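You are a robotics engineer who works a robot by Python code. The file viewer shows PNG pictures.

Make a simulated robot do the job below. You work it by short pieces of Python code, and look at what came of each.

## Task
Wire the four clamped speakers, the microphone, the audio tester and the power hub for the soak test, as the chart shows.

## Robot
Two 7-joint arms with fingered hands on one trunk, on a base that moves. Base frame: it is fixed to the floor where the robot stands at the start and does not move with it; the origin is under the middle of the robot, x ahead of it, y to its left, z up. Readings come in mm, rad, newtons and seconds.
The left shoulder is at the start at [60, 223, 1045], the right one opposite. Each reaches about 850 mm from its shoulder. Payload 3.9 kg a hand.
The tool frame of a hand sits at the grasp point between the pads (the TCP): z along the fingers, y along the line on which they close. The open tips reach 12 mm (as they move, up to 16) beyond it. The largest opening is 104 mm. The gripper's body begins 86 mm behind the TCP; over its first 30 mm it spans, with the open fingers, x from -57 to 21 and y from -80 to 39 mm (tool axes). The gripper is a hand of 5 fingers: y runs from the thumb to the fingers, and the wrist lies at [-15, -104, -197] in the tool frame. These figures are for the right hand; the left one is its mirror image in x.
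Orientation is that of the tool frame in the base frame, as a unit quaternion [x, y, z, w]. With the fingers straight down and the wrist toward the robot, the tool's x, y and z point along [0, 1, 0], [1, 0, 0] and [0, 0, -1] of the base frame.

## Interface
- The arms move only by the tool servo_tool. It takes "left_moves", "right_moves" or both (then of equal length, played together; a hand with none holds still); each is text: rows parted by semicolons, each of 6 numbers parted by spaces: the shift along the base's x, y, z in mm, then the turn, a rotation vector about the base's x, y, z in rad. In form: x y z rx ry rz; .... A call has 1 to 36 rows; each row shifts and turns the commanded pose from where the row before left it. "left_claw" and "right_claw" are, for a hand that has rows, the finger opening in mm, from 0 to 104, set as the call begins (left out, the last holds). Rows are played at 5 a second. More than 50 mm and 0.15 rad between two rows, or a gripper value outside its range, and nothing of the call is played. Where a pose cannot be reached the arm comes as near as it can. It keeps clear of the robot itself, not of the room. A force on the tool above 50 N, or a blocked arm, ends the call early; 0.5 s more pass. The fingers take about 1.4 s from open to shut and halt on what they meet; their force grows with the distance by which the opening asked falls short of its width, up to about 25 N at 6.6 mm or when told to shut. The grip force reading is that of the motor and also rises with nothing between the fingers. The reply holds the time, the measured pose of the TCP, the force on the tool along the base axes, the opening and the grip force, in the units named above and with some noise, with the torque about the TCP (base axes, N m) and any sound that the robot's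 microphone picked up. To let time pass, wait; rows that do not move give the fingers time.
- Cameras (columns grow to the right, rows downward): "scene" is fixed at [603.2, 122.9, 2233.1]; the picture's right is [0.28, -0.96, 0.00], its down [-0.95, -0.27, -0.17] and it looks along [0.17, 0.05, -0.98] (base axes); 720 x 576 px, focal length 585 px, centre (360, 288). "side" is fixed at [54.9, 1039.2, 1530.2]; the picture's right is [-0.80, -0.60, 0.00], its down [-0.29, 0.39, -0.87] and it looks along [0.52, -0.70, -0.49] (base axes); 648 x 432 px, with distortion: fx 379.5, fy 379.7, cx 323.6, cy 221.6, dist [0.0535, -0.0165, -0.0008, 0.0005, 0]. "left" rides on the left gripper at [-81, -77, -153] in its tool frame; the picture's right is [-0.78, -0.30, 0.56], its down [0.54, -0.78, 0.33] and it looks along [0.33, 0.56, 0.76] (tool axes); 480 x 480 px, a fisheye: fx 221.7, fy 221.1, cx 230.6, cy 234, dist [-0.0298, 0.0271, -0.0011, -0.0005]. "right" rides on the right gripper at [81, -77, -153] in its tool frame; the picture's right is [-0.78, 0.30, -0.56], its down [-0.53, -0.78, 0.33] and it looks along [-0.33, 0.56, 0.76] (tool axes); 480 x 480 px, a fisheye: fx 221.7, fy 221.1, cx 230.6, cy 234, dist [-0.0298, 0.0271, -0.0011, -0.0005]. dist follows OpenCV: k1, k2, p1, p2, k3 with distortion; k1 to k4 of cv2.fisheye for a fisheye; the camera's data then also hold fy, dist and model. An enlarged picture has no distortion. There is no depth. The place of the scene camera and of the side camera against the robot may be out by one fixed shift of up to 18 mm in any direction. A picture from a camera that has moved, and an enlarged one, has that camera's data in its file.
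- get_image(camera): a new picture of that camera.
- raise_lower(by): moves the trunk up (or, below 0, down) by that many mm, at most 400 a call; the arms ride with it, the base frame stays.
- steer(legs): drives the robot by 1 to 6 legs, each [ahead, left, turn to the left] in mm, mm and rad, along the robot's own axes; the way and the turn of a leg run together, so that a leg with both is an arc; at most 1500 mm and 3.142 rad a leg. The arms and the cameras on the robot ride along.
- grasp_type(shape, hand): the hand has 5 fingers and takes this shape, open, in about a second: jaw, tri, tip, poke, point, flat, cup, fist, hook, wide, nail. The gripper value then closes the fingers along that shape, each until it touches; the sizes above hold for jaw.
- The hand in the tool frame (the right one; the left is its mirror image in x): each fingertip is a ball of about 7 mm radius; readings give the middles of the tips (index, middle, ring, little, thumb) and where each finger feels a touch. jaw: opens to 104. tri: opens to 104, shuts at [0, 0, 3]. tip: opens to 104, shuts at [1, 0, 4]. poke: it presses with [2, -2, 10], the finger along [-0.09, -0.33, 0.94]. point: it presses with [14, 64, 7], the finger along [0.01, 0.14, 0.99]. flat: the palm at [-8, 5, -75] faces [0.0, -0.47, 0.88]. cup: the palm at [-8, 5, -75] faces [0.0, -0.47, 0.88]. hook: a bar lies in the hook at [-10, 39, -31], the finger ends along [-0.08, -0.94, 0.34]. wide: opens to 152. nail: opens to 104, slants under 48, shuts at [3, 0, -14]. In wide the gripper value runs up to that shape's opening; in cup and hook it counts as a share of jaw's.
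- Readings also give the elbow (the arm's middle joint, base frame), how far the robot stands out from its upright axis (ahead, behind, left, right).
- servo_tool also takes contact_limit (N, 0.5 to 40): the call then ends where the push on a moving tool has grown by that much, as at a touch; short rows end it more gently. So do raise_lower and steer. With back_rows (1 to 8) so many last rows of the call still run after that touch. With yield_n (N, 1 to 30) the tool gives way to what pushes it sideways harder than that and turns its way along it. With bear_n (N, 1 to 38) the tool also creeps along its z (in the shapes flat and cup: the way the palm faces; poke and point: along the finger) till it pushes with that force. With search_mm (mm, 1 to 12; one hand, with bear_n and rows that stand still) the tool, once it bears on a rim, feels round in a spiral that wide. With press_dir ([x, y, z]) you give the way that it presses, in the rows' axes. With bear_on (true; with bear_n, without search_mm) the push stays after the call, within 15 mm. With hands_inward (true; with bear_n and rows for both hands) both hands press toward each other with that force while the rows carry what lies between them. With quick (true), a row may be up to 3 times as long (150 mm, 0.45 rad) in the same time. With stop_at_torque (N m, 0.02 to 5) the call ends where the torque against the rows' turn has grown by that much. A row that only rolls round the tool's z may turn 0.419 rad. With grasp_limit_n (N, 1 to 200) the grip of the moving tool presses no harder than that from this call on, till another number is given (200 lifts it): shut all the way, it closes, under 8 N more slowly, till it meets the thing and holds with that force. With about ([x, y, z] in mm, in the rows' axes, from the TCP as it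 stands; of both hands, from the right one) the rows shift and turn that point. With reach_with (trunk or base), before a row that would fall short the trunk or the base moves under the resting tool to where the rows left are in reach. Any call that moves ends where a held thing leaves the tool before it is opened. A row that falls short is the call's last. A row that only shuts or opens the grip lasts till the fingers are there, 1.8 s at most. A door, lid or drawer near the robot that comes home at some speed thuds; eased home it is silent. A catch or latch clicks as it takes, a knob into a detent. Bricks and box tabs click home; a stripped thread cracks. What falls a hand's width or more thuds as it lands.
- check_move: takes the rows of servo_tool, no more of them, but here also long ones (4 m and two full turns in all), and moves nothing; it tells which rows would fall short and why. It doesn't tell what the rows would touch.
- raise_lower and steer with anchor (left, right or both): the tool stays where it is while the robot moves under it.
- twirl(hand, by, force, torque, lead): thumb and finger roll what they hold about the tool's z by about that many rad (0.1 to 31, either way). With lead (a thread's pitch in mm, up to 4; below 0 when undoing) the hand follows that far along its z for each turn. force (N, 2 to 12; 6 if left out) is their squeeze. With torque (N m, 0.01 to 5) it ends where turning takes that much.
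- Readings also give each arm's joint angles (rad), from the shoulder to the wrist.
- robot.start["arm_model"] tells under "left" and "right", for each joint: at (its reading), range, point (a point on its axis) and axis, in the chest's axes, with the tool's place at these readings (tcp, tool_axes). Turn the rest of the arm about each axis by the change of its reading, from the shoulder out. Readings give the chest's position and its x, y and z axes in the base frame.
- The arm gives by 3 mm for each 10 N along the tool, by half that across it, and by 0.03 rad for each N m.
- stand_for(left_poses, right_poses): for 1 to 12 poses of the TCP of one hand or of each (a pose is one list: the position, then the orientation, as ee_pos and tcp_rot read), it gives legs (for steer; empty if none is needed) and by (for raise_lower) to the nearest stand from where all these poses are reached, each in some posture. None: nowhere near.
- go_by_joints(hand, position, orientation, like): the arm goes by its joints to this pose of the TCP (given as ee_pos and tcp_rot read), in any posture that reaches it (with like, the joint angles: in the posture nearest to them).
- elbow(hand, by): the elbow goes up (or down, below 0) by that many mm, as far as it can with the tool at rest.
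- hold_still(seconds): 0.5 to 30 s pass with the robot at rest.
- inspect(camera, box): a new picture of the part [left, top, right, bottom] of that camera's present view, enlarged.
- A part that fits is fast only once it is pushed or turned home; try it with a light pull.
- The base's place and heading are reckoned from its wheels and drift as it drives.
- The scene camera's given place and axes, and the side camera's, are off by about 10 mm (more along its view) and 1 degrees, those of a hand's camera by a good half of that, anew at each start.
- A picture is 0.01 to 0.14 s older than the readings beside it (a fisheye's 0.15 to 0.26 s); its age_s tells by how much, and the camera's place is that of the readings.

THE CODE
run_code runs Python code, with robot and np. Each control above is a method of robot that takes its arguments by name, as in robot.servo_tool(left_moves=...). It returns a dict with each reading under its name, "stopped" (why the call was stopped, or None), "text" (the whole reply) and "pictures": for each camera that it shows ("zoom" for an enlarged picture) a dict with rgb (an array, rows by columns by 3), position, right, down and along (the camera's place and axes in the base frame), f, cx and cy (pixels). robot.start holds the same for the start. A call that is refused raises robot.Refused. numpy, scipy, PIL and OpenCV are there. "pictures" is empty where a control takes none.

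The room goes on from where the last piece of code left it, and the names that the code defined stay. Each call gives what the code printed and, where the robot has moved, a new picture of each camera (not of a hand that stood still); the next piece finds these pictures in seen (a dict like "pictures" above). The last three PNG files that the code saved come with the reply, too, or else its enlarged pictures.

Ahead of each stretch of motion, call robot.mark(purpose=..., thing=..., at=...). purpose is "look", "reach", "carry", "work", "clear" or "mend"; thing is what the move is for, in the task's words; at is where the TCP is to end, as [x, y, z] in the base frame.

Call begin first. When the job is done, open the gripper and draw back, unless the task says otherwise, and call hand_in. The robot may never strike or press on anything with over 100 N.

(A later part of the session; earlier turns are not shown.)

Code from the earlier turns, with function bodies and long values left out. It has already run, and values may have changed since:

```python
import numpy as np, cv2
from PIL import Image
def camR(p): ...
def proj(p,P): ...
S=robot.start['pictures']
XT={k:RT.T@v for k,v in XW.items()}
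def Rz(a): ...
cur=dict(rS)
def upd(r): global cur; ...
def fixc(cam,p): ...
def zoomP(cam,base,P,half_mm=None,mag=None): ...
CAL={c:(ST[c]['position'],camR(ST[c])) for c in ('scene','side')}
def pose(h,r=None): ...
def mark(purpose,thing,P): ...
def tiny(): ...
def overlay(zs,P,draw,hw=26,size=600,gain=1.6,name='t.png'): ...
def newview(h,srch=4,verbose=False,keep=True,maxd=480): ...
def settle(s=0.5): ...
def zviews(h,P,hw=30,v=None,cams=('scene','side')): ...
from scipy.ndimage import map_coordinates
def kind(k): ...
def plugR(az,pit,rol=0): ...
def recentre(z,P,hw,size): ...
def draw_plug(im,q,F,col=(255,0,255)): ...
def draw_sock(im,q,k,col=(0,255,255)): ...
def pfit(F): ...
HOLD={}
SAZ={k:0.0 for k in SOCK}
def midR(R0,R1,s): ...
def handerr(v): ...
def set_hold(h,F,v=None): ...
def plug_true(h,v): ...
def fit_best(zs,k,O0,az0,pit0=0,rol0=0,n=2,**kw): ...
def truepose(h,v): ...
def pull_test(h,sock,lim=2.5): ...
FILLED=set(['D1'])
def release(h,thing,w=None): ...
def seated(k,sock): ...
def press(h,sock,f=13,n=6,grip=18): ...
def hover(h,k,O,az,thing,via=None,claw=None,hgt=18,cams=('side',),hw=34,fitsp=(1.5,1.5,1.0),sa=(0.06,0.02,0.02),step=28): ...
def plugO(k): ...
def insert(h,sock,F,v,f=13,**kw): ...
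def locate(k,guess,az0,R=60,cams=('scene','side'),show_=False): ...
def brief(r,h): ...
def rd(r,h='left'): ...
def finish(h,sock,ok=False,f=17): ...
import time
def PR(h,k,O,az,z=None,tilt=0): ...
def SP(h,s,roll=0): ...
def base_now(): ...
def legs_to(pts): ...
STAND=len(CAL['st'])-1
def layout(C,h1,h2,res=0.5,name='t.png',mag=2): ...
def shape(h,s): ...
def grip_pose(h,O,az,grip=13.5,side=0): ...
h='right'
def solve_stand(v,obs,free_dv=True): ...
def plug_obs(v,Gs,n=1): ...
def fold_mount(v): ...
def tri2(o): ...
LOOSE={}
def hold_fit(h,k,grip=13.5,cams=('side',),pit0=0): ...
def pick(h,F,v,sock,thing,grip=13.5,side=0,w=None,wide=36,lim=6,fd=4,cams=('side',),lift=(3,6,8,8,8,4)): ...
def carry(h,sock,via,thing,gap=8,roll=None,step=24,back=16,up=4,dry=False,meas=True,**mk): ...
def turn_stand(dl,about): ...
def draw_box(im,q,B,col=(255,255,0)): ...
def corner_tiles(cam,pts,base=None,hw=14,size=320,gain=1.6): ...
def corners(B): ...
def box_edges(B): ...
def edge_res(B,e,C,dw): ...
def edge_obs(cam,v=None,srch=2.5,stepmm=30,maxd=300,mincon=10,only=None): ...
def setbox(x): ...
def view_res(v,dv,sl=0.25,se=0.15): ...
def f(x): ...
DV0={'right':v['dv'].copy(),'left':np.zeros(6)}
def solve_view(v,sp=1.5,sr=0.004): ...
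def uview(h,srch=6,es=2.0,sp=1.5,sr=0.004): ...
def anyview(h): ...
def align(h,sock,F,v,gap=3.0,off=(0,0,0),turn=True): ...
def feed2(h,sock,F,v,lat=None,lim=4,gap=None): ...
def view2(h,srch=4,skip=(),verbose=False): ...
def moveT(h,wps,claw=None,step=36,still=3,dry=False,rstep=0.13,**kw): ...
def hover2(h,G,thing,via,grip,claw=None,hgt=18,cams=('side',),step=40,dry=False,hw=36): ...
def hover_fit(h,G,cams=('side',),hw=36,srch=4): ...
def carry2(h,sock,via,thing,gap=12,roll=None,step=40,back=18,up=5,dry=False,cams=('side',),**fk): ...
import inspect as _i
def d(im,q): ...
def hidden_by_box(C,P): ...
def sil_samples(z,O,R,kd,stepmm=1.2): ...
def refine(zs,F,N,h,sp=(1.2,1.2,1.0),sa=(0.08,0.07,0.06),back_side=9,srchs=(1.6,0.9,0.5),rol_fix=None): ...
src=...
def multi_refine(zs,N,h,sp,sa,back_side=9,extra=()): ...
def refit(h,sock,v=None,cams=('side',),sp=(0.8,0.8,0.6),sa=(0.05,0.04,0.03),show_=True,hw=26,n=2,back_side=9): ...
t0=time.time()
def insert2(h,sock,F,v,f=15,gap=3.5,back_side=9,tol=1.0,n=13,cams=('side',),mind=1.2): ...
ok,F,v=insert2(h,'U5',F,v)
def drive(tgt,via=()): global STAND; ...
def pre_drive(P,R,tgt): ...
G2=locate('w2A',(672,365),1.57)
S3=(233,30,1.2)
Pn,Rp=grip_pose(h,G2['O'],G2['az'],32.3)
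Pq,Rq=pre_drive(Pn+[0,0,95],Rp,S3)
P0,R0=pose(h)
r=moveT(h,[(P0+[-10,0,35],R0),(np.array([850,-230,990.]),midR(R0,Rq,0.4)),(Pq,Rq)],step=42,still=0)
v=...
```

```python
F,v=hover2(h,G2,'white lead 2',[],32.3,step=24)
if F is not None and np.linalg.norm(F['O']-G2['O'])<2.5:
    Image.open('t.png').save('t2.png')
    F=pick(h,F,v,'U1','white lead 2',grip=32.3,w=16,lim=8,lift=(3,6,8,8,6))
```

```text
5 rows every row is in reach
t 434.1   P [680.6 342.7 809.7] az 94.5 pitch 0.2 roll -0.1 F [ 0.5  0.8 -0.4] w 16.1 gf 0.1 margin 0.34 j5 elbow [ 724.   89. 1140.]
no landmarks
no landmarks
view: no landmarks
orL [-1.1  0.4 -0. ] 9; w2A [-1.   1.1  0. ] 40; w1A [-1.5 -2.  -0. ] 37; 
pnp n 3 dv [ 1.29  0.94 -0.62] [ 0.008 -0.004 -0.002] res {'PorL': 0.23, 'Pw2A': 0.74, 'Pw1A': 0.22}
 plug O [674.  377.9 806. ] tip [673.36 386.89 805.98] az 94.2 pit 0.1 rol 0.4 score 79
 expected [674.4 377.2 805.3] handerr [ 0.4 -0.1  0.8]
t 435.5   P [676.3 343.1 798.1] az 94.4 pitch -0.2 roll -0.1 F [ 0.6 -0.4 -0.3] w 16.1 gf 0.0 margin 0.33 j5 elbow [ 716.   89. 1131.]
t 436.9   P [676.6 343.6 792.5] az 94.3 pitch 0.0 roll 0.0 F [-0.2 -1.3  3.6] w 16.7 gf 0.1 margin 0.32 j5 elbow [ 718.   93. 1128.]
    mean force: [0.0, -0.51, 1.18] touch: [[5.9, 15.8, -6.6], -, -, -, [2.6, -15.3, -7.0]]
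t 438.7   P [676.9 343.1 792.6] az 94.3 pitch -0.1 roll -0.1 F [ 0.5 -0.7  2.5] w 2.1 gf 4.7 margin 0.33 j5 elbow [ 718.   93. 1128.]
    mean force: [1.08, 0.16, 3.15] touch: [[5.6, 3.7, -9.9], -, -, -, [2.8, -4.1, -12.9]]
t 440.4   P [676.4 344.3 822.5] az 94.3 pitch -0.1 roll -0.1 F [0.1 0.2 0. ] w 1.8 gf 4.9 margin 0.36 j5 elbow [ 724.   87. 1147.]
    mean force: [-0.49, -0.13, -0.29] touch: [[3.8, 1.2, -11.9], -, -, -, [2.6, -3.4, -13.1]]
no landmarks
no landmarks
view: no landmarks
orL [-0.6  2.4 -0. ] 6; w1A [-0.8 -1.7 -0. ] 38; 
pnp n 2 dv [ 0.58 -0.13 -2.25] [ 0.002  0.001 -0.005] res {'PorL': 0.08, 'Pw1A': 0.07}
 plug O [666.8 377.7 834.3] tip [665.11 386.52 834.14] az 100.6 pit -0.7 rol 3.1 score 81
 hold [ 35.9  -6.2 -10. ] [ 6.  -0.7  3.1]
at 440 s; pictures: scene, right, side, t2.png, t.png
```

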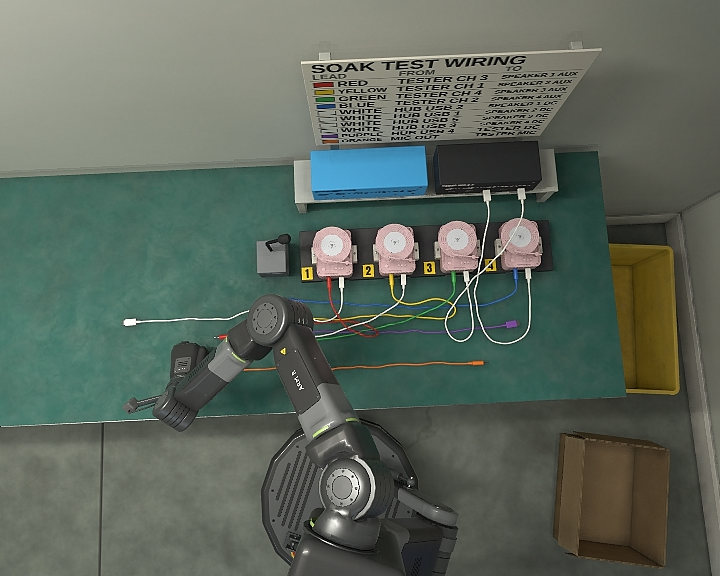

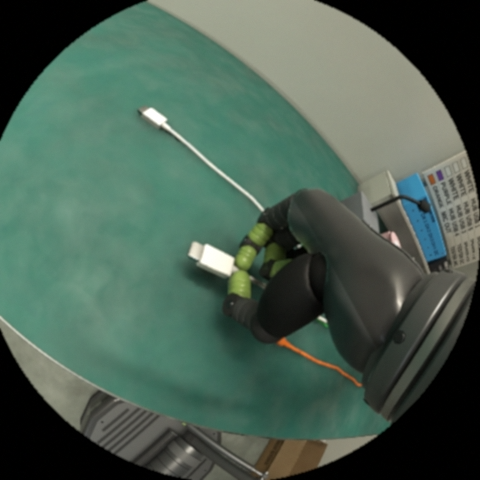

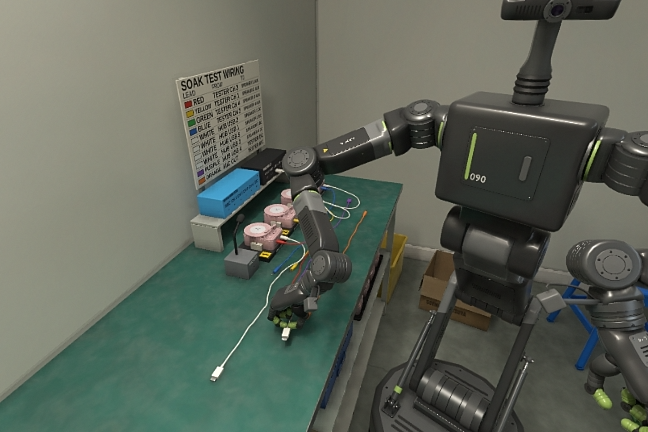

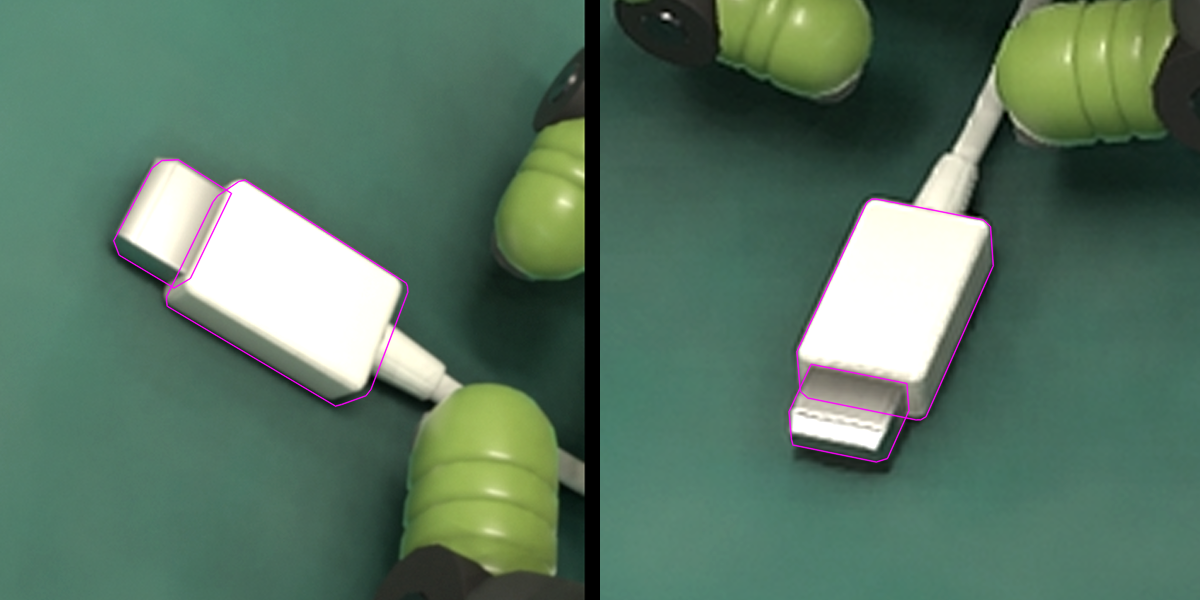

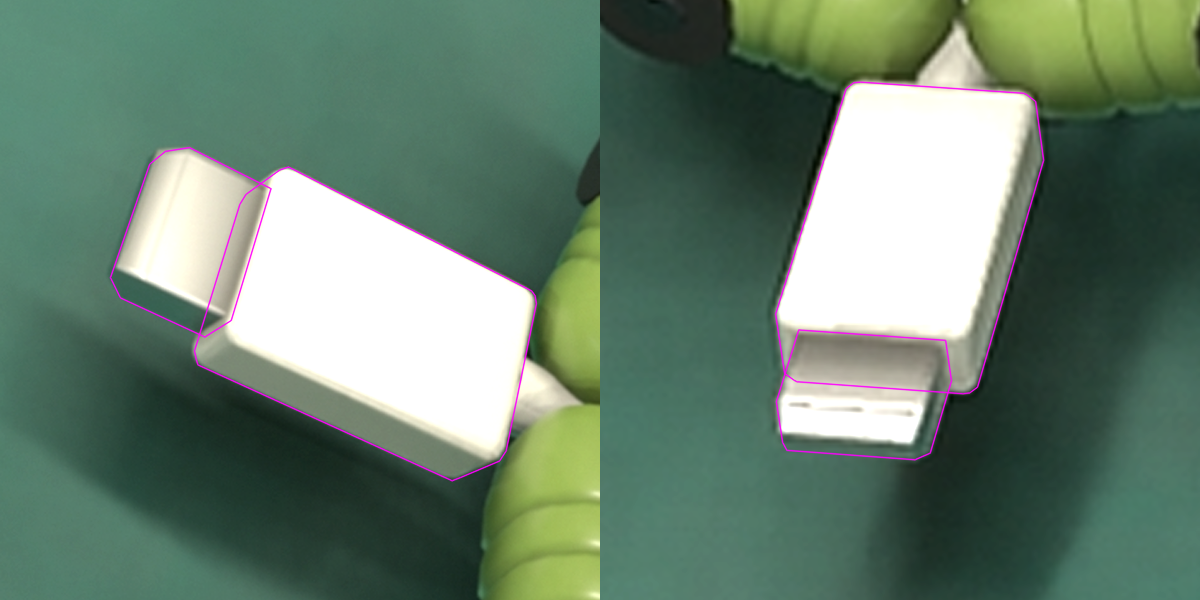

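```python
F,v=carry2(h,'U1',[((680,250,880),0.1),((745,0,945),0.6),((870,-250,950),1.0)],'white lead 2')
```

```text
23 rows every row is in reach
t 446.6   P [ 976.2 -290.   913.8] az -5.6 pitch 0.6 roll 3.1 F [-0.4  0.  -0.7] w 0.0 gf 8.3 margin 0.61 j3 elbow [ 722. -214. 1273.]
    mean force: [-0.11, 0.22, -0.18] touch: [[3.7, 0.7, -10.1], -, -, -, [3.4, -4.0, -10.6]]
view n 7 dv [-0.2 -2.5 -3.   2.3  0.9 -8.3] res med 0.15 max 1.45 
 uview lm 7 edges FFFFFFFBBBBBBBRRRFFRR dv [ 0.2 -3.7 -3.2 -0.4 -0.4 -7.3] bad 2 sd [0.2 0.2 0.1]
 handerr [ 2.6 -1.3  4. ]
  q [(31.9, [0.0, 0.0, 0.0]), (31.9, [0.0, -0.0, 0.0]), (31.6, [0.0, -0.0, -0.0]), (31.5, [0.0, -0.0, -0.0])]
 moved in hand [ 0.4 -4.4 -1.4] | tip-socket [-6.58 -7.71 -3.05] az -5.8 pit -0.6 rol 9.1 [(41, 41), (17, 17)]
at 447 s; pictures: scene, right, side, t.png
```

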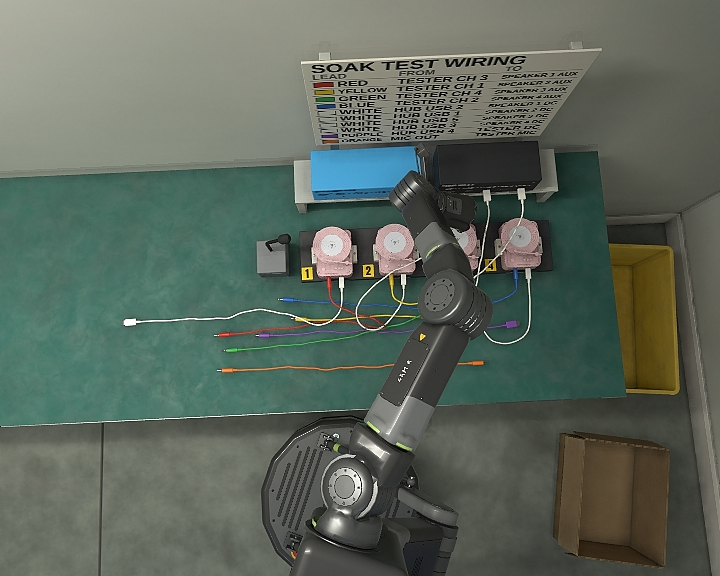

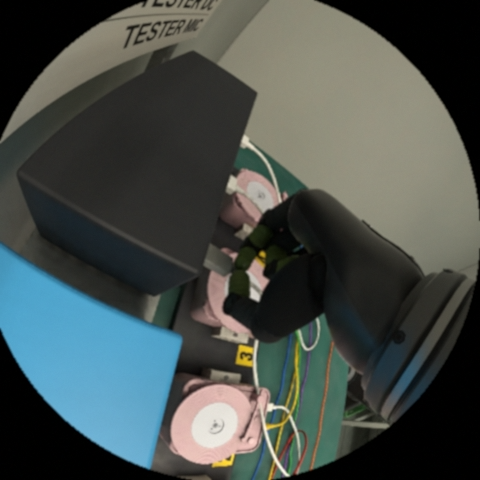

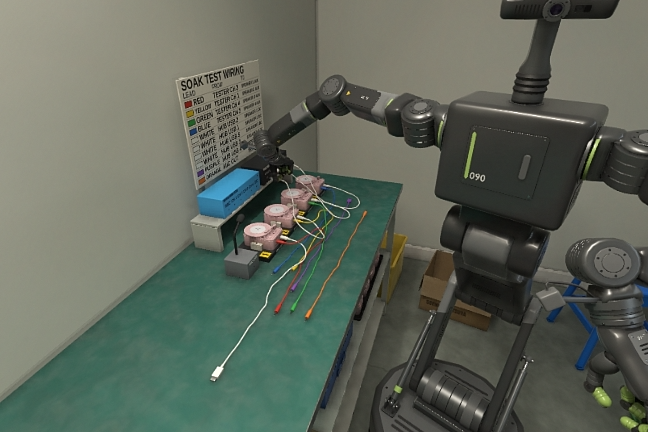

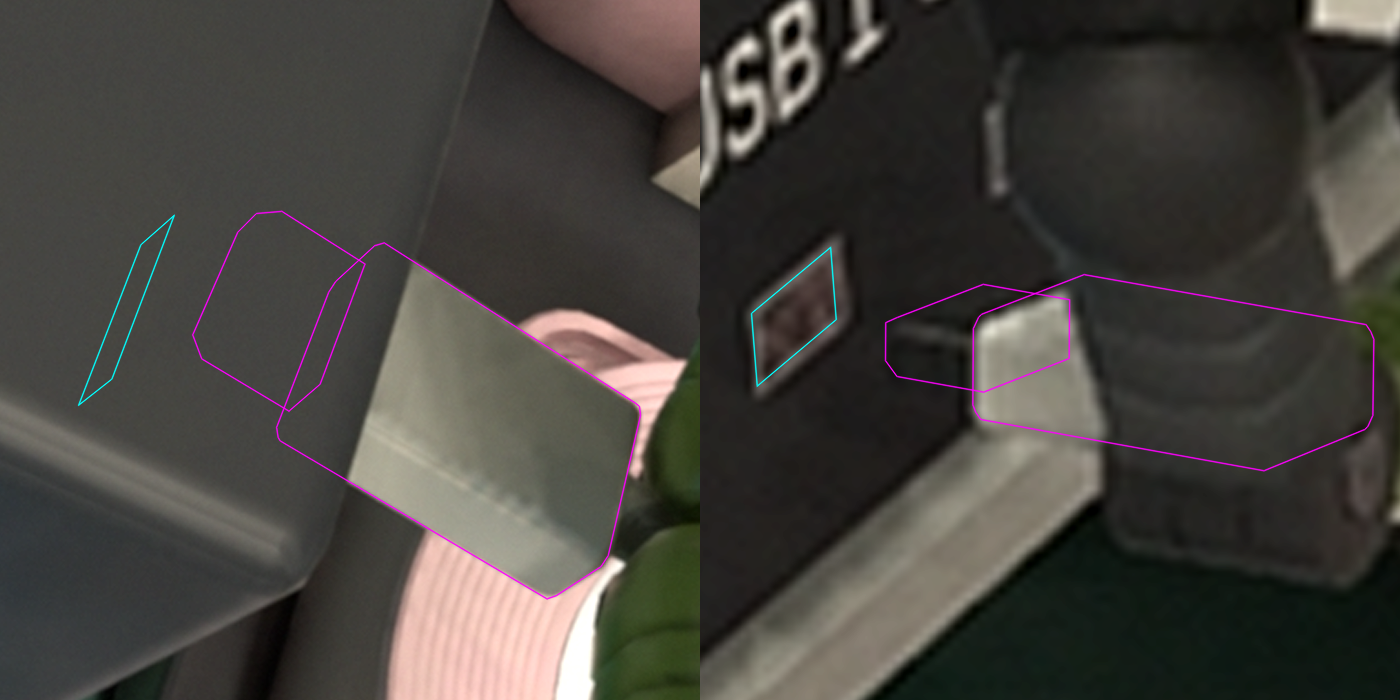

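```python
SIDEOFF={}
def side_trim(socks):
    tl=[]
    for s in socks:
        z=fixc('side',zoomP('side',fixc('side',S['side']),XT[s],mag=6));q=recentre(z,XT[s],12,240);g=cv2.GaussianBlur(q['rgb'].astype(np.float32).mean(2),(0,0),1.5)
        hy,hz=(7.6,3.8) if s[0]=='U' else ((4.8,4.8) if s=='TDC' else (3.6,3.6))
        yy,zz=np.meshgrid(np.linspace(-hy,hy,25),np.linspace(-hz,hz,25));u=proj(q,XT[s]+np.c_[0*yy.ravel(),yy.ravel(),zz.ravel()])-proj(q,XT[s]);c0=proj(q,XT[s])[0];best=(-2,0,0)
        for dx in np.arange(-14,14.1,0.5):
            for dy in np.arange(-14,14.1,0.5):
                a=map_coordinates(g,[c0[1]+dy+u[:,1],c0[0]+dx+u[:,0]],order=1);a=a-a.mean();c=(a@a[::-1])/(a@a)
                if c>best[0]: best=(c,dx,dy)
        c,dx,dy=best;Rc=camR(q);off=-(Rc[0]*dx+Rc[1]*dy)/10.
        print(s,'corr %.2f shift mm %.2f %.2f'%(c,dx/10,dy/10))
        if c>0.75: SIDEOFF[s]=off
        q2=dict(q);q2['position']=q['position']+off;im=np.clip(q['rgb']*1.5,0,255).astype(np.uint8);draw_sock(im,q2,s);tl.append(im)
    Image.fromarray(np.hstack(tl)).save('t3.png')
side_trim(['U1','TDC','CH4','CH3','CH2','CH1','MIC','MO'])
def refit(h,sock,v=None,cams=('side',),sp=(0.8,0.8,0.6),sa=(0.05,0.04,0.03),show_=True,hw=26,n=2,back_side=9):
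    v=anyview(h) if v is None else v;N=plug_true(h,v)
    v,zs=zviews(h,N['O'],cams=cams,v=v,hw=36)
    if 'side' in cams and sock in SIDEOFF:
        i=1+list(cams).index('side');zs[i]=dict(zs[i]);zs[i]['position']=zs[i]['position']+SIDEOFF[sock]
    F=fit_best(zs[:1],N['k'],N['O'],N['az'],N['pit'],N['rol'],n=n,sp=sp,sa=sa,D=N['D'],piv=abs(HOLD[h]['o'][0])-3.5)
    F=multi_refine(zs,N,h,sp,sa,back_side,extra=(F,))
    print(' moved in hand',(F['tip']-N['tip']).round(1),'| tip-socket',(F['tip']-XT[sock]).round(2),'az %.1f pit %.1f rol %.1f'%tuple(np.degrees([F['az'],F['pit'],F['rol']])),F['inl'])
    if show_:
        def d(im,q): draw_plug(im,q,F);draw_sock(im,q,sock)
        overlay(zs,F['O']-F['R'][:,0]*2,d,hw=hw,gain=1.5,size=700)
    return F,v
F,v=refit(h,'U1',v=v,sp=(1.2,1.2,1.0),sa=(0.1,0.07,0.12))
```

```text
U1 corr 0.70 shift mm 0.10 0.00
TDC corr 0.99 shift mm 0.00 0.10
CH4 corr 0.98 shift mm 0.15 -0.05
CH3 corr 0.99 shift mm -0.05 -0.20
CH2 corr 0.97 shift mm 0.00 -0.10
CH1 corr 0.99 shift mm 0.10 -0.15
MIC corr 0.99 shift mm 0.15 -0.15
MO corr 0.98 shift mm 0.15 0.10
  q [(35.9, [0.0, 0.0, 0.0]), (35.7, [-0.0, 0.0, -0.0]), (35.6, [0.0, 0.0, 0.0]), (35.4, [0.0, 0.0, 0.0])]
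 moved in hand [ 0.4 -4.5 -1.4] | tip-socket [-6.57 -7.75 -3.06] az -5.9 pit -0.7 rol 9.2 [(41, 41), (17, 17)]
at 447 s; pictures: t3.png, t.png
```

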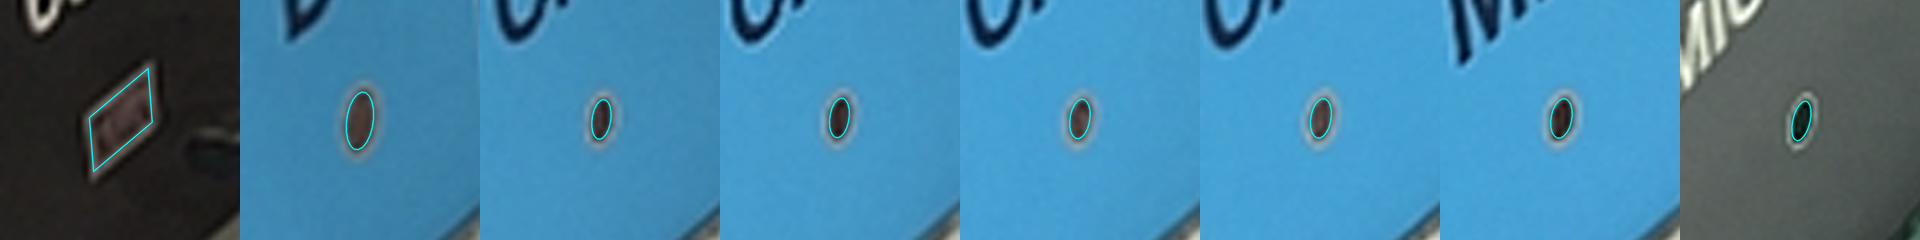

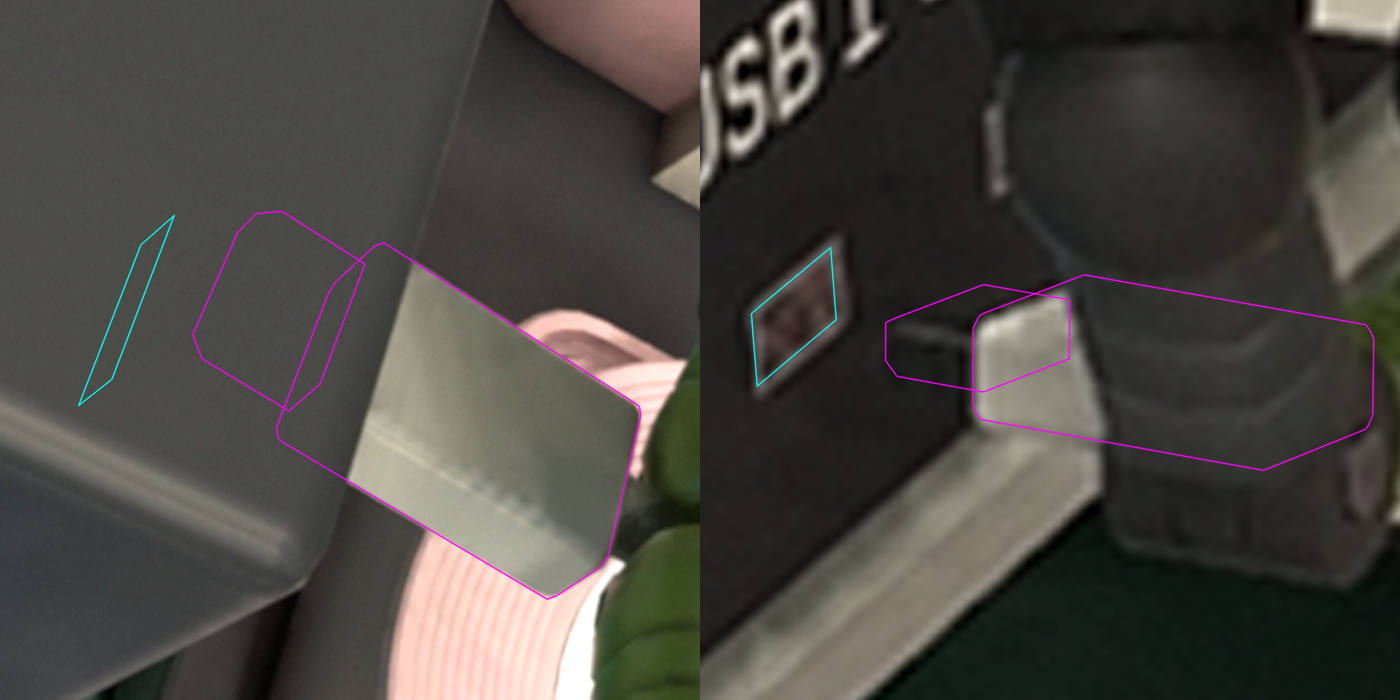

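```python
def insert2(h,sock,F,v,f=15,gap=3.5,back_side=9,tol=1.0,n=13,cams=('side',),mind=1.0):
    G=dict(F);flat=kind(F['k']) in 'AC'
    if flat: G['rol']=np.sign(F['rol'])*max(0,abs(F['rol'])-0.015)
    align(h,sock,G,v,gap=gap);a=plugR(SAZ[sock],0)[:,0];kw=dict(sp=(0.6,0.6,0.6),sa=(0.03,0.03,0.04),back_side=back_side,cams=cams)
    F,v=refit(h,sock,**kw)
    e=F['tip']-XT[sock];lat=e-a*(e@a);ang=max(abs(F['az']-SAZ[sock]),abs(F['pit']),abs(F['rol'])*flat)
    if np.abs(lat).max()>tol or ang>0.065:
        align(h,sock,F,v,gap=gap-1,turn=ang>0.065);F,v=refit(h,sock,**kw)
        e=F['tip']-XT[sock];lat=e-a*(e@a)
        if np.abs(lat).max()>tol+0.4: print('OFF LINE');return False,F,v
    dep,sn=feed2(h,sock,F,v)
    if dep<mind:
        Image.open('t.png').save('t2.png');settle();F,v=refit(h,sock,sp=(1.5,0.8,0.6),back_side=back_side,cams=cams);print('NOT IN?');return False,F,v
    ok=press(h,sock,f,n=n,grip=25) or sn
    if not ok: ok=press(h,sock,f+3,n=6,grip=25)
    if not ok: print('NO SNAP');F,v=refit(h,sock,sp=(2.5,1,1),back_side=back_side,cams=cams);return False,F,v
    d,f_=pull_test(h,sock,1.5)
    if d<-6.5 or f_<0.8: print('PULL DOUBTFUL');F,v=refit(h,sock,sp=(2.5,1,1),back_side=back_side,cams=cams);return False,F,v
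    FILLED.add(sock);return True,F,v
DV0[h]=v['dv'].copy()
ok,F,v=insert2(h,'U1',F,v);print(ok)
```

```text
t 447.9   P [ 980.  -288.   916.6] az 0.1 pitch 1.5 roll 11.3 F [ 0.3 -0.6  0. ] w 0.0 gf 8.1 margin 0.64 j3 elbow [ 728. -208. 1274.]
view n 6 dv [ 0.6 -1.2 -3.3  1.6 -0.1 -6.6] res med 0.10 max 0.26 
 uview lm 6 edges FFFFFFFBBBBBFFRRR dv [ 1.  -2.9 -3.4 -2.6 -2.2 -6.6] bad 0 sd [0.2 0.2 0.1]
  q [(48.7, [0.0, 0.0, 0.0]), (48.6, [-0.0, -0.0, -0.0]), (48.6, [-0.0, -0.0, -0.0]), (48.6, [-0.0, 0.0, 0.0])]
 moved in hand [-0.1 -0.  -0.3] | tip-socket [-4.75  2.91  0.19] az 0.2 pit 0.2 rol -0.3 [(60, 63), (26, 26)]
t 448.8   P [ 982.3 -291.2  916.9] az 0.1 pitch 1.5 roll 11.3 F [-0.2 -1.  -0.2] w 0.0 gf 8.1 margin 0.58 j3 elbow [ 725. -209. 1269.]
view n 6 dv [ 0.4 -0.8 -1.7  4.5  2.2 -2.6] res med 0.11 max 0.29 
 uview lm 6 edges FFFFFFFBBBBBBRRFFRRR dv [ 0.6 -2.6 -2.3  0.7 -0.8 -4.8] bad 0 sd [0.2 0.2 0.1]
  q [(45.0, [0.0, 0.0, 0.0]), (44.9, [0.0, 0.0, 0.0]), (44.4, [-0.0, 0.0, -0.0]), (44.4, [0.0, 0.0, 0.0])]
 moved in hand [0.1 0.4 0.6] | tip-socket [-3.01 -0.38 -0.06] az 0.7 pit 0.9 rol -0.5 [(50, 50), (24, 24)]
t 451.0 stopped in row 8 (right hand): the force on the tool changed  P [ 988.1 -291.4  916.8] az 0.1 pitch 1.5 roll 11.3 F [-2.1 -0.6 -0.9] w 0.0 gf 8.1 margin 0.58 j3 elbow [ 728. -203. 1268.]
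    touch: [[2.2, -0.4, -10.0], -, -, -, [2.5, -3.8, -9.8]]
depth by hand 2.8
t 453.9  heard: snap  P [ 995.8 -292.1  917.7] az -0.1 pitch 1.6 roll 11.4 F [-12.2   1.4   1.1] w 0.0 gf 24.9 margin 0.57 j3 elbow [ 734. -195. 1266.]
    mean force: [-8.8, -2.19, 0.06] touch: [[2.3, 1.3, -9.2], -, -, -, [2.7, -3.9, -9.1]]
to home -1.5
t 455.1   P [ 993.5 -291.   916.9] az 0.0 pitch 1.7 roll 11.4 F [5.  0.4 1.9] w 0.0 gf 24.8 margin 0.58 j3 elbow [ 731. -201. 1268.]
    mean force: [-0.97, -0.56, 1.27] touch: [[2.8, 0.9, -8.8], -, -, -, [1.5, -2.8, -8.7]]
pull: moved -2.3 force 5.0
True
at 455 s; pictures: scene, right, side, t.png
```

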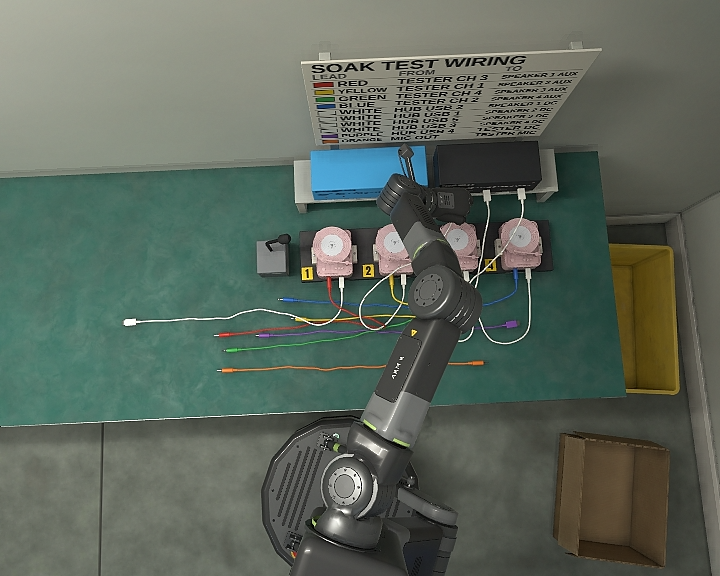

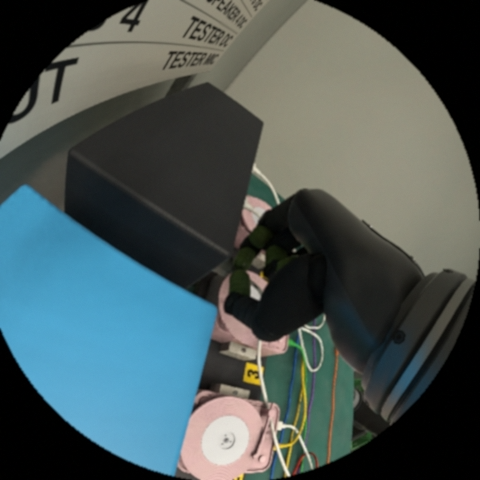

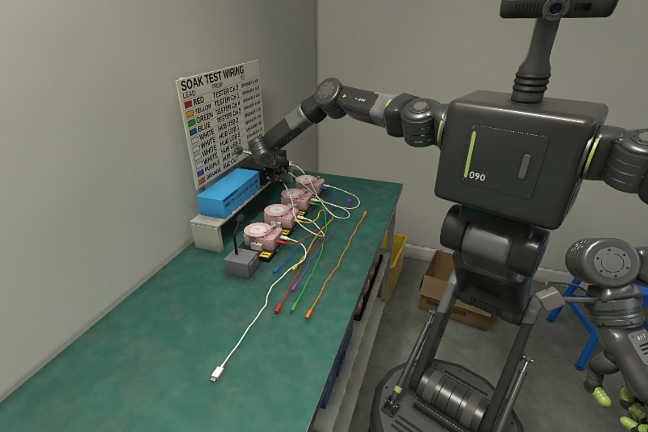

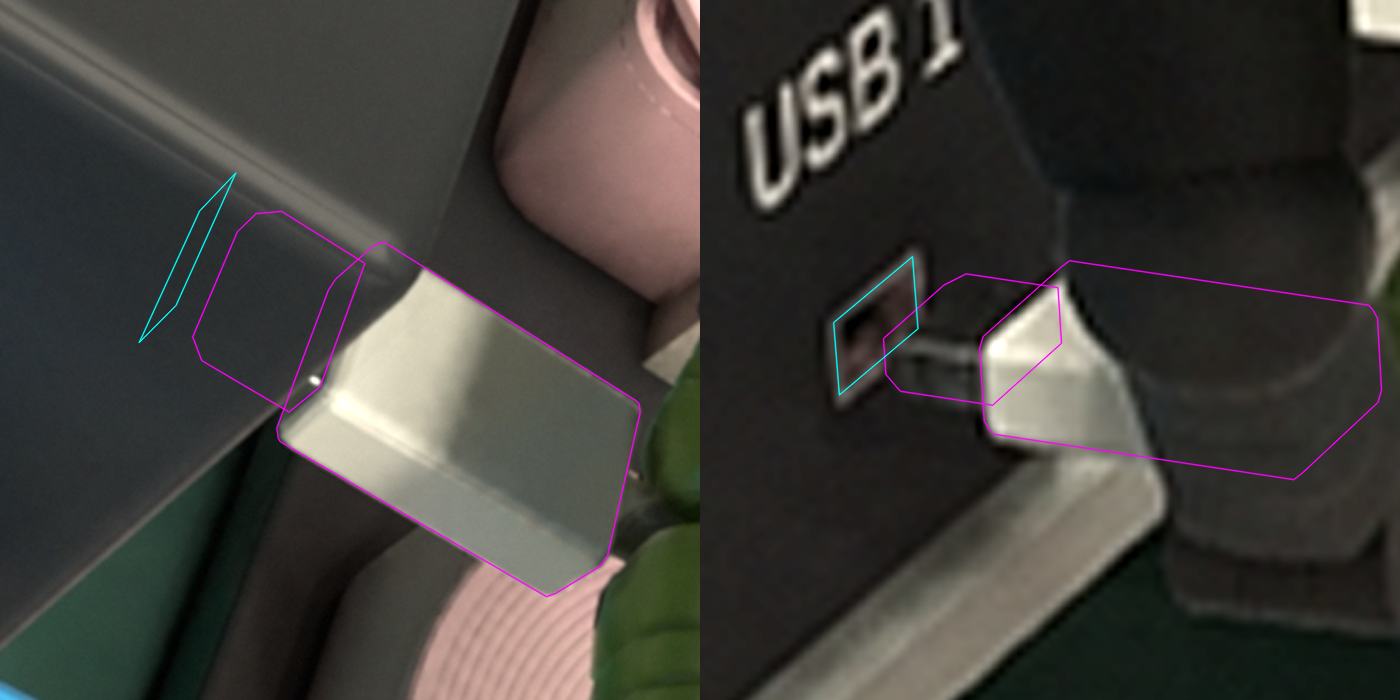

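```python
release(h,'white lead 2',w=16)
G1=locate('w1A',(778,495),1.57);LOOSE['w1A']=G1
for k,g in [('grL',(700,250)),('reL',(735,270)),('orL',(652,258))]: LOOSE[k]=locate(k,g,1.57)
P0,R0=pose(h)
F,v=hover2(h,G1,'white lead 1',[(P0+[-10,6,35],0),((820,-60,1000),0.3),((770,330,930),0.85)],32.3,step=44)
if F is not None and np.linalg.norm(F['O']-G1['O'])<2.5:
    Image.open('t.png').save('t2.png')
    F=pick(h,F,v,'U2','white lead 1',grip=32.3,w=16,lim=8,lift=(3,6,8,8,6))
```

```text
t 456.0   P [ 991.9 -291.1  917. ] az 0.1 pitch 1.5 roll 11.3 F [ 0.2 -0.1 -0.4] w 17.4 gf 0.1 margin 0.58 j3 elbow [ 730. -200. 1265.]
 plug O [778.3 508.1 805.7] tip [777.94 517.09 805.97] az 92.1 pit 1.4 rol -1.9 score 81
 plug O [698.7 262.5 805.8] tip [698.24 276.13 805.94] az 92.1 pit 0.6 rol 0.0 score 70
 plug O [736.8 280.9 806.1] tip [736.28 294.52 805.94] az 92.2 pit -0.5 rol 0.0 score 88
 plug O [651.8 274.5 805.8] tip [652.02 288.08 805.8 ] az 89.0 pit -0.1 rol 0.0 score 82
23 rows every row is in reach
t 462.1   P [781.8 472.8 811.4] az 92.0 pitch 0.0 roll 0.0 F [-0.2 -0.8 -0.6] w 17.3 gf 0.0 margin 0.46 j5 elbow [ 656.  175. 1128.]
no landmarks
no landmarks
view: no landmarks
orL [ 2.3  3.4 -0. ] 7; grL [ 0.9  3.2 -0. ] 9; reL [ 0.2  2.5 -0. ] 18; w1A [ 0.7 -1.8  0. ] 39; 
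pnp n 4 dv [-1.26 -1.19 -3.02] [-0.002 -0.001 -0.004] res {'PorL': 0.38, 'PgrL': 0.16, 'PreL': 0.18, 'Pw1A': 0.06}
 plug O [778.3 508.3 806.3] tip [777.94 517.23 806.75] az 92.3 pit 3.0 rol -0.0 score 87
 expected [778.3 508.1 805.7] handerr [-1.4  2.5  1.9]
t 463.9   P [782.5 470.4 796.5] az 92.1 pitch 0.1 roll -0.1 F [-0.1 -1.   0.6] w 17.3 gf 0.0 margin 0.45 j5 elbow [ 649.  175. 1121.]
t 465.3   P [781.7 471.2 793.1] az 92.0 pitch 0.1 roll 0.2 F [1.4 0.2 4.3] w 16.7 gf 0.0 margin 0.45 j5 elbow [ 645.  181. 1119.]
    mean force: [0.42, -0.04, 2.35] touch: [[7.0, 13.4, -6.6], -, -, -, -]
t 467.1   P [783.6 471.1 792.8] az 91.9 pitch 0.1 roll 0.2 F [1.6 0.4 3. ] w 0.0 gf 5.3 margin 0.45 j5 elbow [ 645.  177. 1124.]
    mean force: [1.42, 0.18, 3.9] touch: [[6.1, 4.6, -9.1], -, -, -, [2.9, -4.2, -11.5]]
t 468.8   P [782.7 470.8 822.5] az 91.9 pitch 0.0 roll 0.0 F [-0.3 -0.2  0.1] w 0.0 gf 5.3 margin 0.46 j5 elbow [ 666.  170. 1135.]
    mean force: [-0.44, -0.11, -0.09] touch: [[4.0, 0.3, -10.6], -, -, -, [3.4, -4.0, -11.8]]
no landmarks
no landmarks
view: no landmarks
orL [ 1.4  0.7 -0. ] 8; grL [ 0.2 -0.2 -0. ] 7; reL [-0.3  1.4 -0. ] 16; puL [-0.6  1.3 -0. ] 9; 
pnp n 4 dv [-0.78 -0.86 -3.02] [ 0.003 -0.001 -0.001] res {'PorL': 0.61, 'PgrL': 0.48, 'PreL': 0.44, 'PpuL': 0.26}
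 plug O [772.1 509.9 836.6] tip [770.85 518.83 836.56] az 98.1 pit -0.3 rol 3.9 score 70
 hold [ 37.4  -8.4 -12.5] [ 5.9 -0.3  3.9]
at 469 s; pictures: scene, right, side, t2.png, t.png
```

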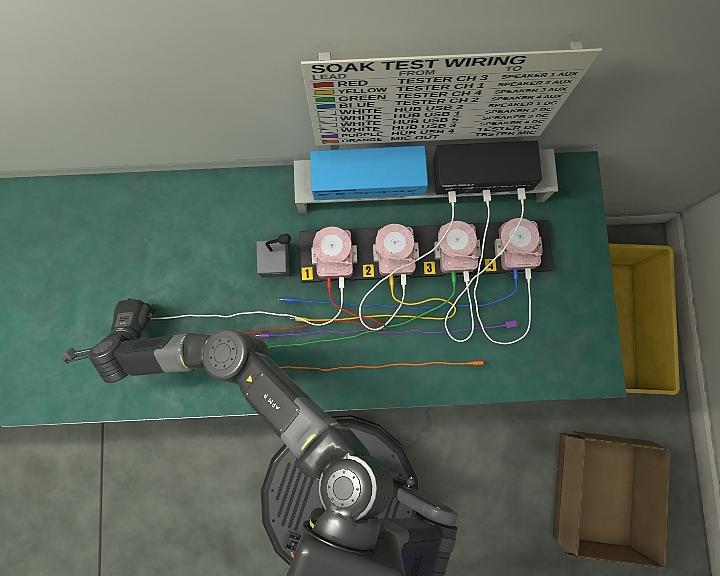

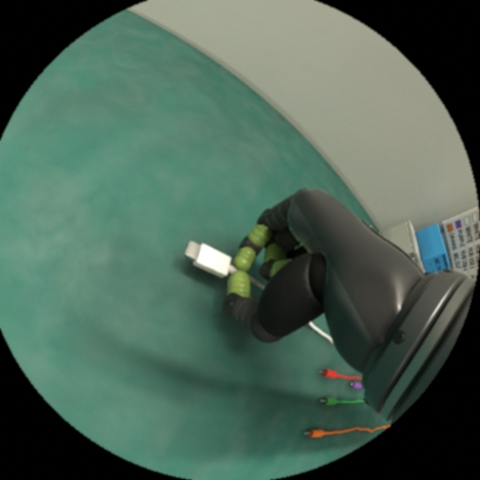

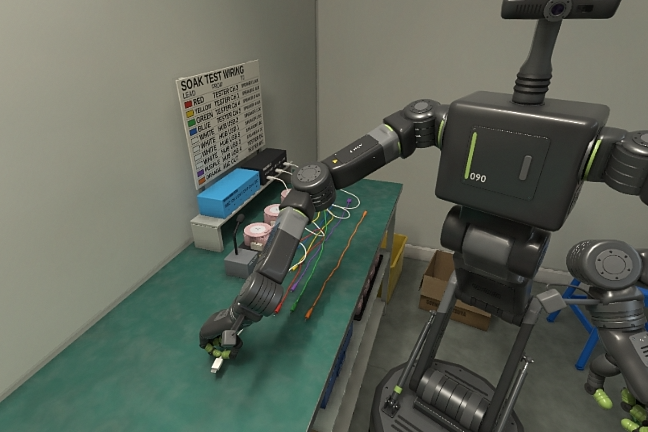

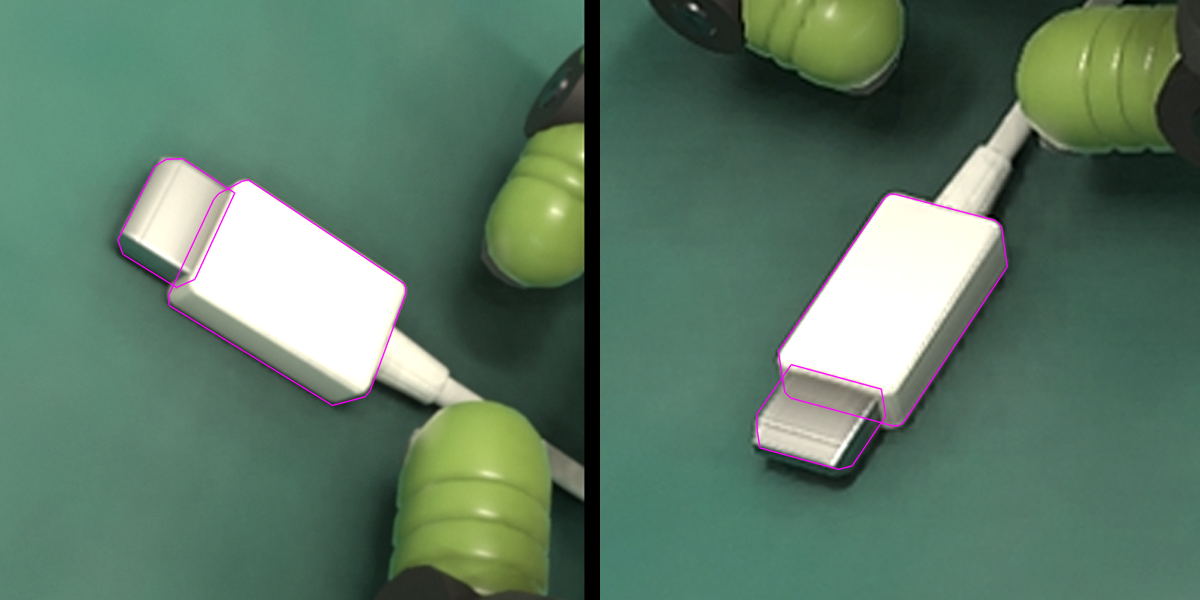

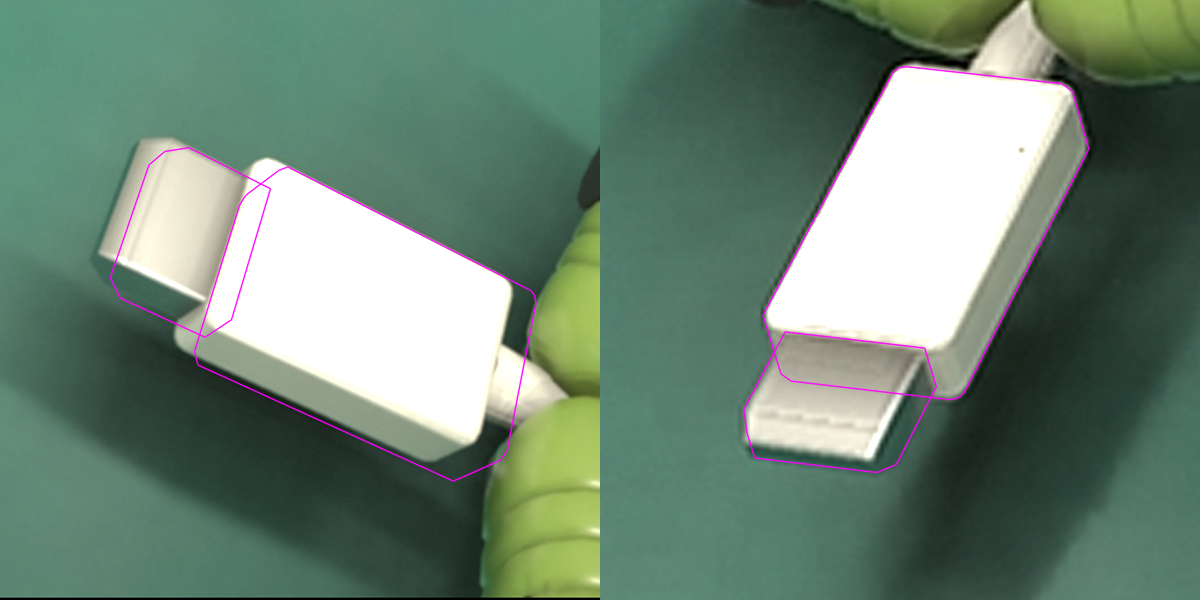

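```python
def hold_from_hand(h,k,o0,az_rel=0.08,pit=0.0,rol=0.03,sp=(1.5,1.0,0.4),sa=(0.06,0.02,0.05)):
    v=newview(h,keep=False,maxd=1);v['dv']=np.array([0,0,-1.2,0,0.002,-0.003]) if h=='right' else np.zeros(6)
    P,R=truepose(h,v);xi=R[:,0]*(1 if h=='right' else -1);az=np.arctan2(xi[1],xi[0]);O=P+R@np.array(o0)
    v,zs=zviews(h,O,cams=('side',),v=v);F=fit_best(zs[:1],k,O,az+az_rel,pit,rol,sp=sp,sa=sa,piv=abs(o0[0])-3.5,n=3);pfit(F)
    set_hold(h,F,v);print(' hold',HOLD[h]['o'].round(1),np.degrees([F['az']-az,F['pit'],F['rol']]).round(1))
    overlay(zs,F['O']-xi*14,lambda im,q:draw_plug(im,q,F),hw=32,gain=1.0,size=700);return F
F=hold_from_hand(h,'w1A',[38.2,-6.2,-10]);print(cur['right_fingertips'],cur['right_touch'])
```

```text
no landmarks
no landmarks
view: no landmarks
 plug O [774.4 508.3 832. ] tip [773.15 517.23 831.87] az 97.8 pit -0.6 rol 3.1 score 44
 hold [38.1 -6.5 -9. ] [ 5.8 -0.6  3.1]
[[3.8, 5.4, -12.8], [-7.7, -4.5, -53.8], [-24.5, -5.6, -60.3], [-37.7, -7.2, -66.7], [2.3, -9.5, -15.1]] [[4.0, 0.3, -10.6], None, None, None, [3.4, -4.0, -11.8]]
at 469 s; pictures: t.png
```

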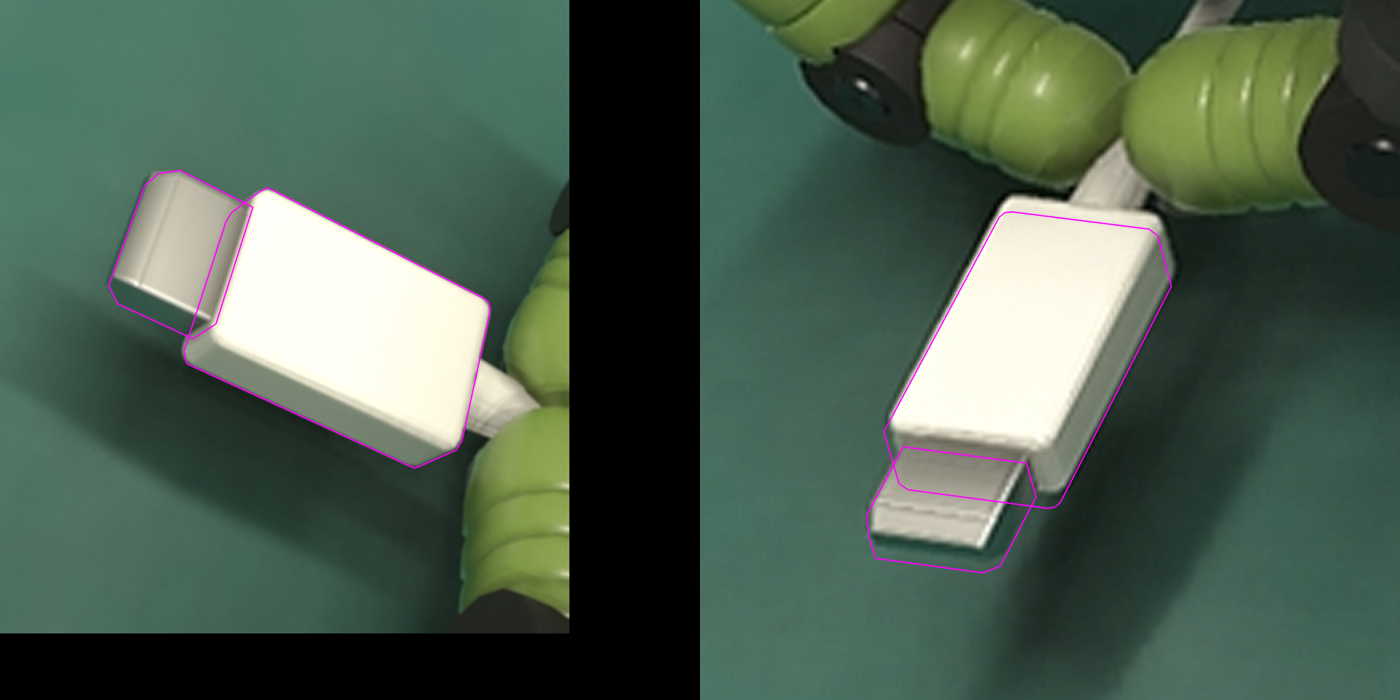

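```python
F,v=carry2(h,'U2',[((775,370,880),0.1),((770,60,960),0.55),((865,-285,965),1.0)],'white lead 1',gap=14,sa=(0.1,0.07,0.12))
```

```text
25 rows every row is in reach
t 475.3   P [ 966.5 -330.2  915.6] az -5.3 pitch 0.6 roll 2.9 F [-0.5  0.3 -0.2] w 0.0 gf 3.9 margin 0.53 j3 elbow [ 710. -230. 1280.]
    mean force: [-0.05, 0.06, -0.08] touch: [[5.9, -0.4, -8.7], -, -, -, [5.4, -3.5, -9.4]]
view n 6 dv [-0.  -2.6 -2.4  3.6 -0.7 -1.1] res med 0.15 max 0.40 
 uview lm 6 edges FFFFFFFBBBBLLRRR dv [-1.1 -3.6 -2.7  1.7 -0.7 -6.8] bad 1 sd [0.2 0.3 0.1]
 handerr [ 3.6 -1.4  2.8]
  q [(52.3, [0.0, 0.0, 0.0]), (52.3, [-0.0, 0.0, 0.1]), (52.0, [-0.0, -0.0, 0.0]), (52.0, [-0.0, 0.0, 0.0])]
 moved in hand [ 0.9 -2.6  2.9] | tip-socket [-13.79  -3.95   0.88] az -3.1 pit 5.0 rol 9.2 [(62, 64), (30, 31)]
at 475 s; pictures: scene, right, side, t.png
```

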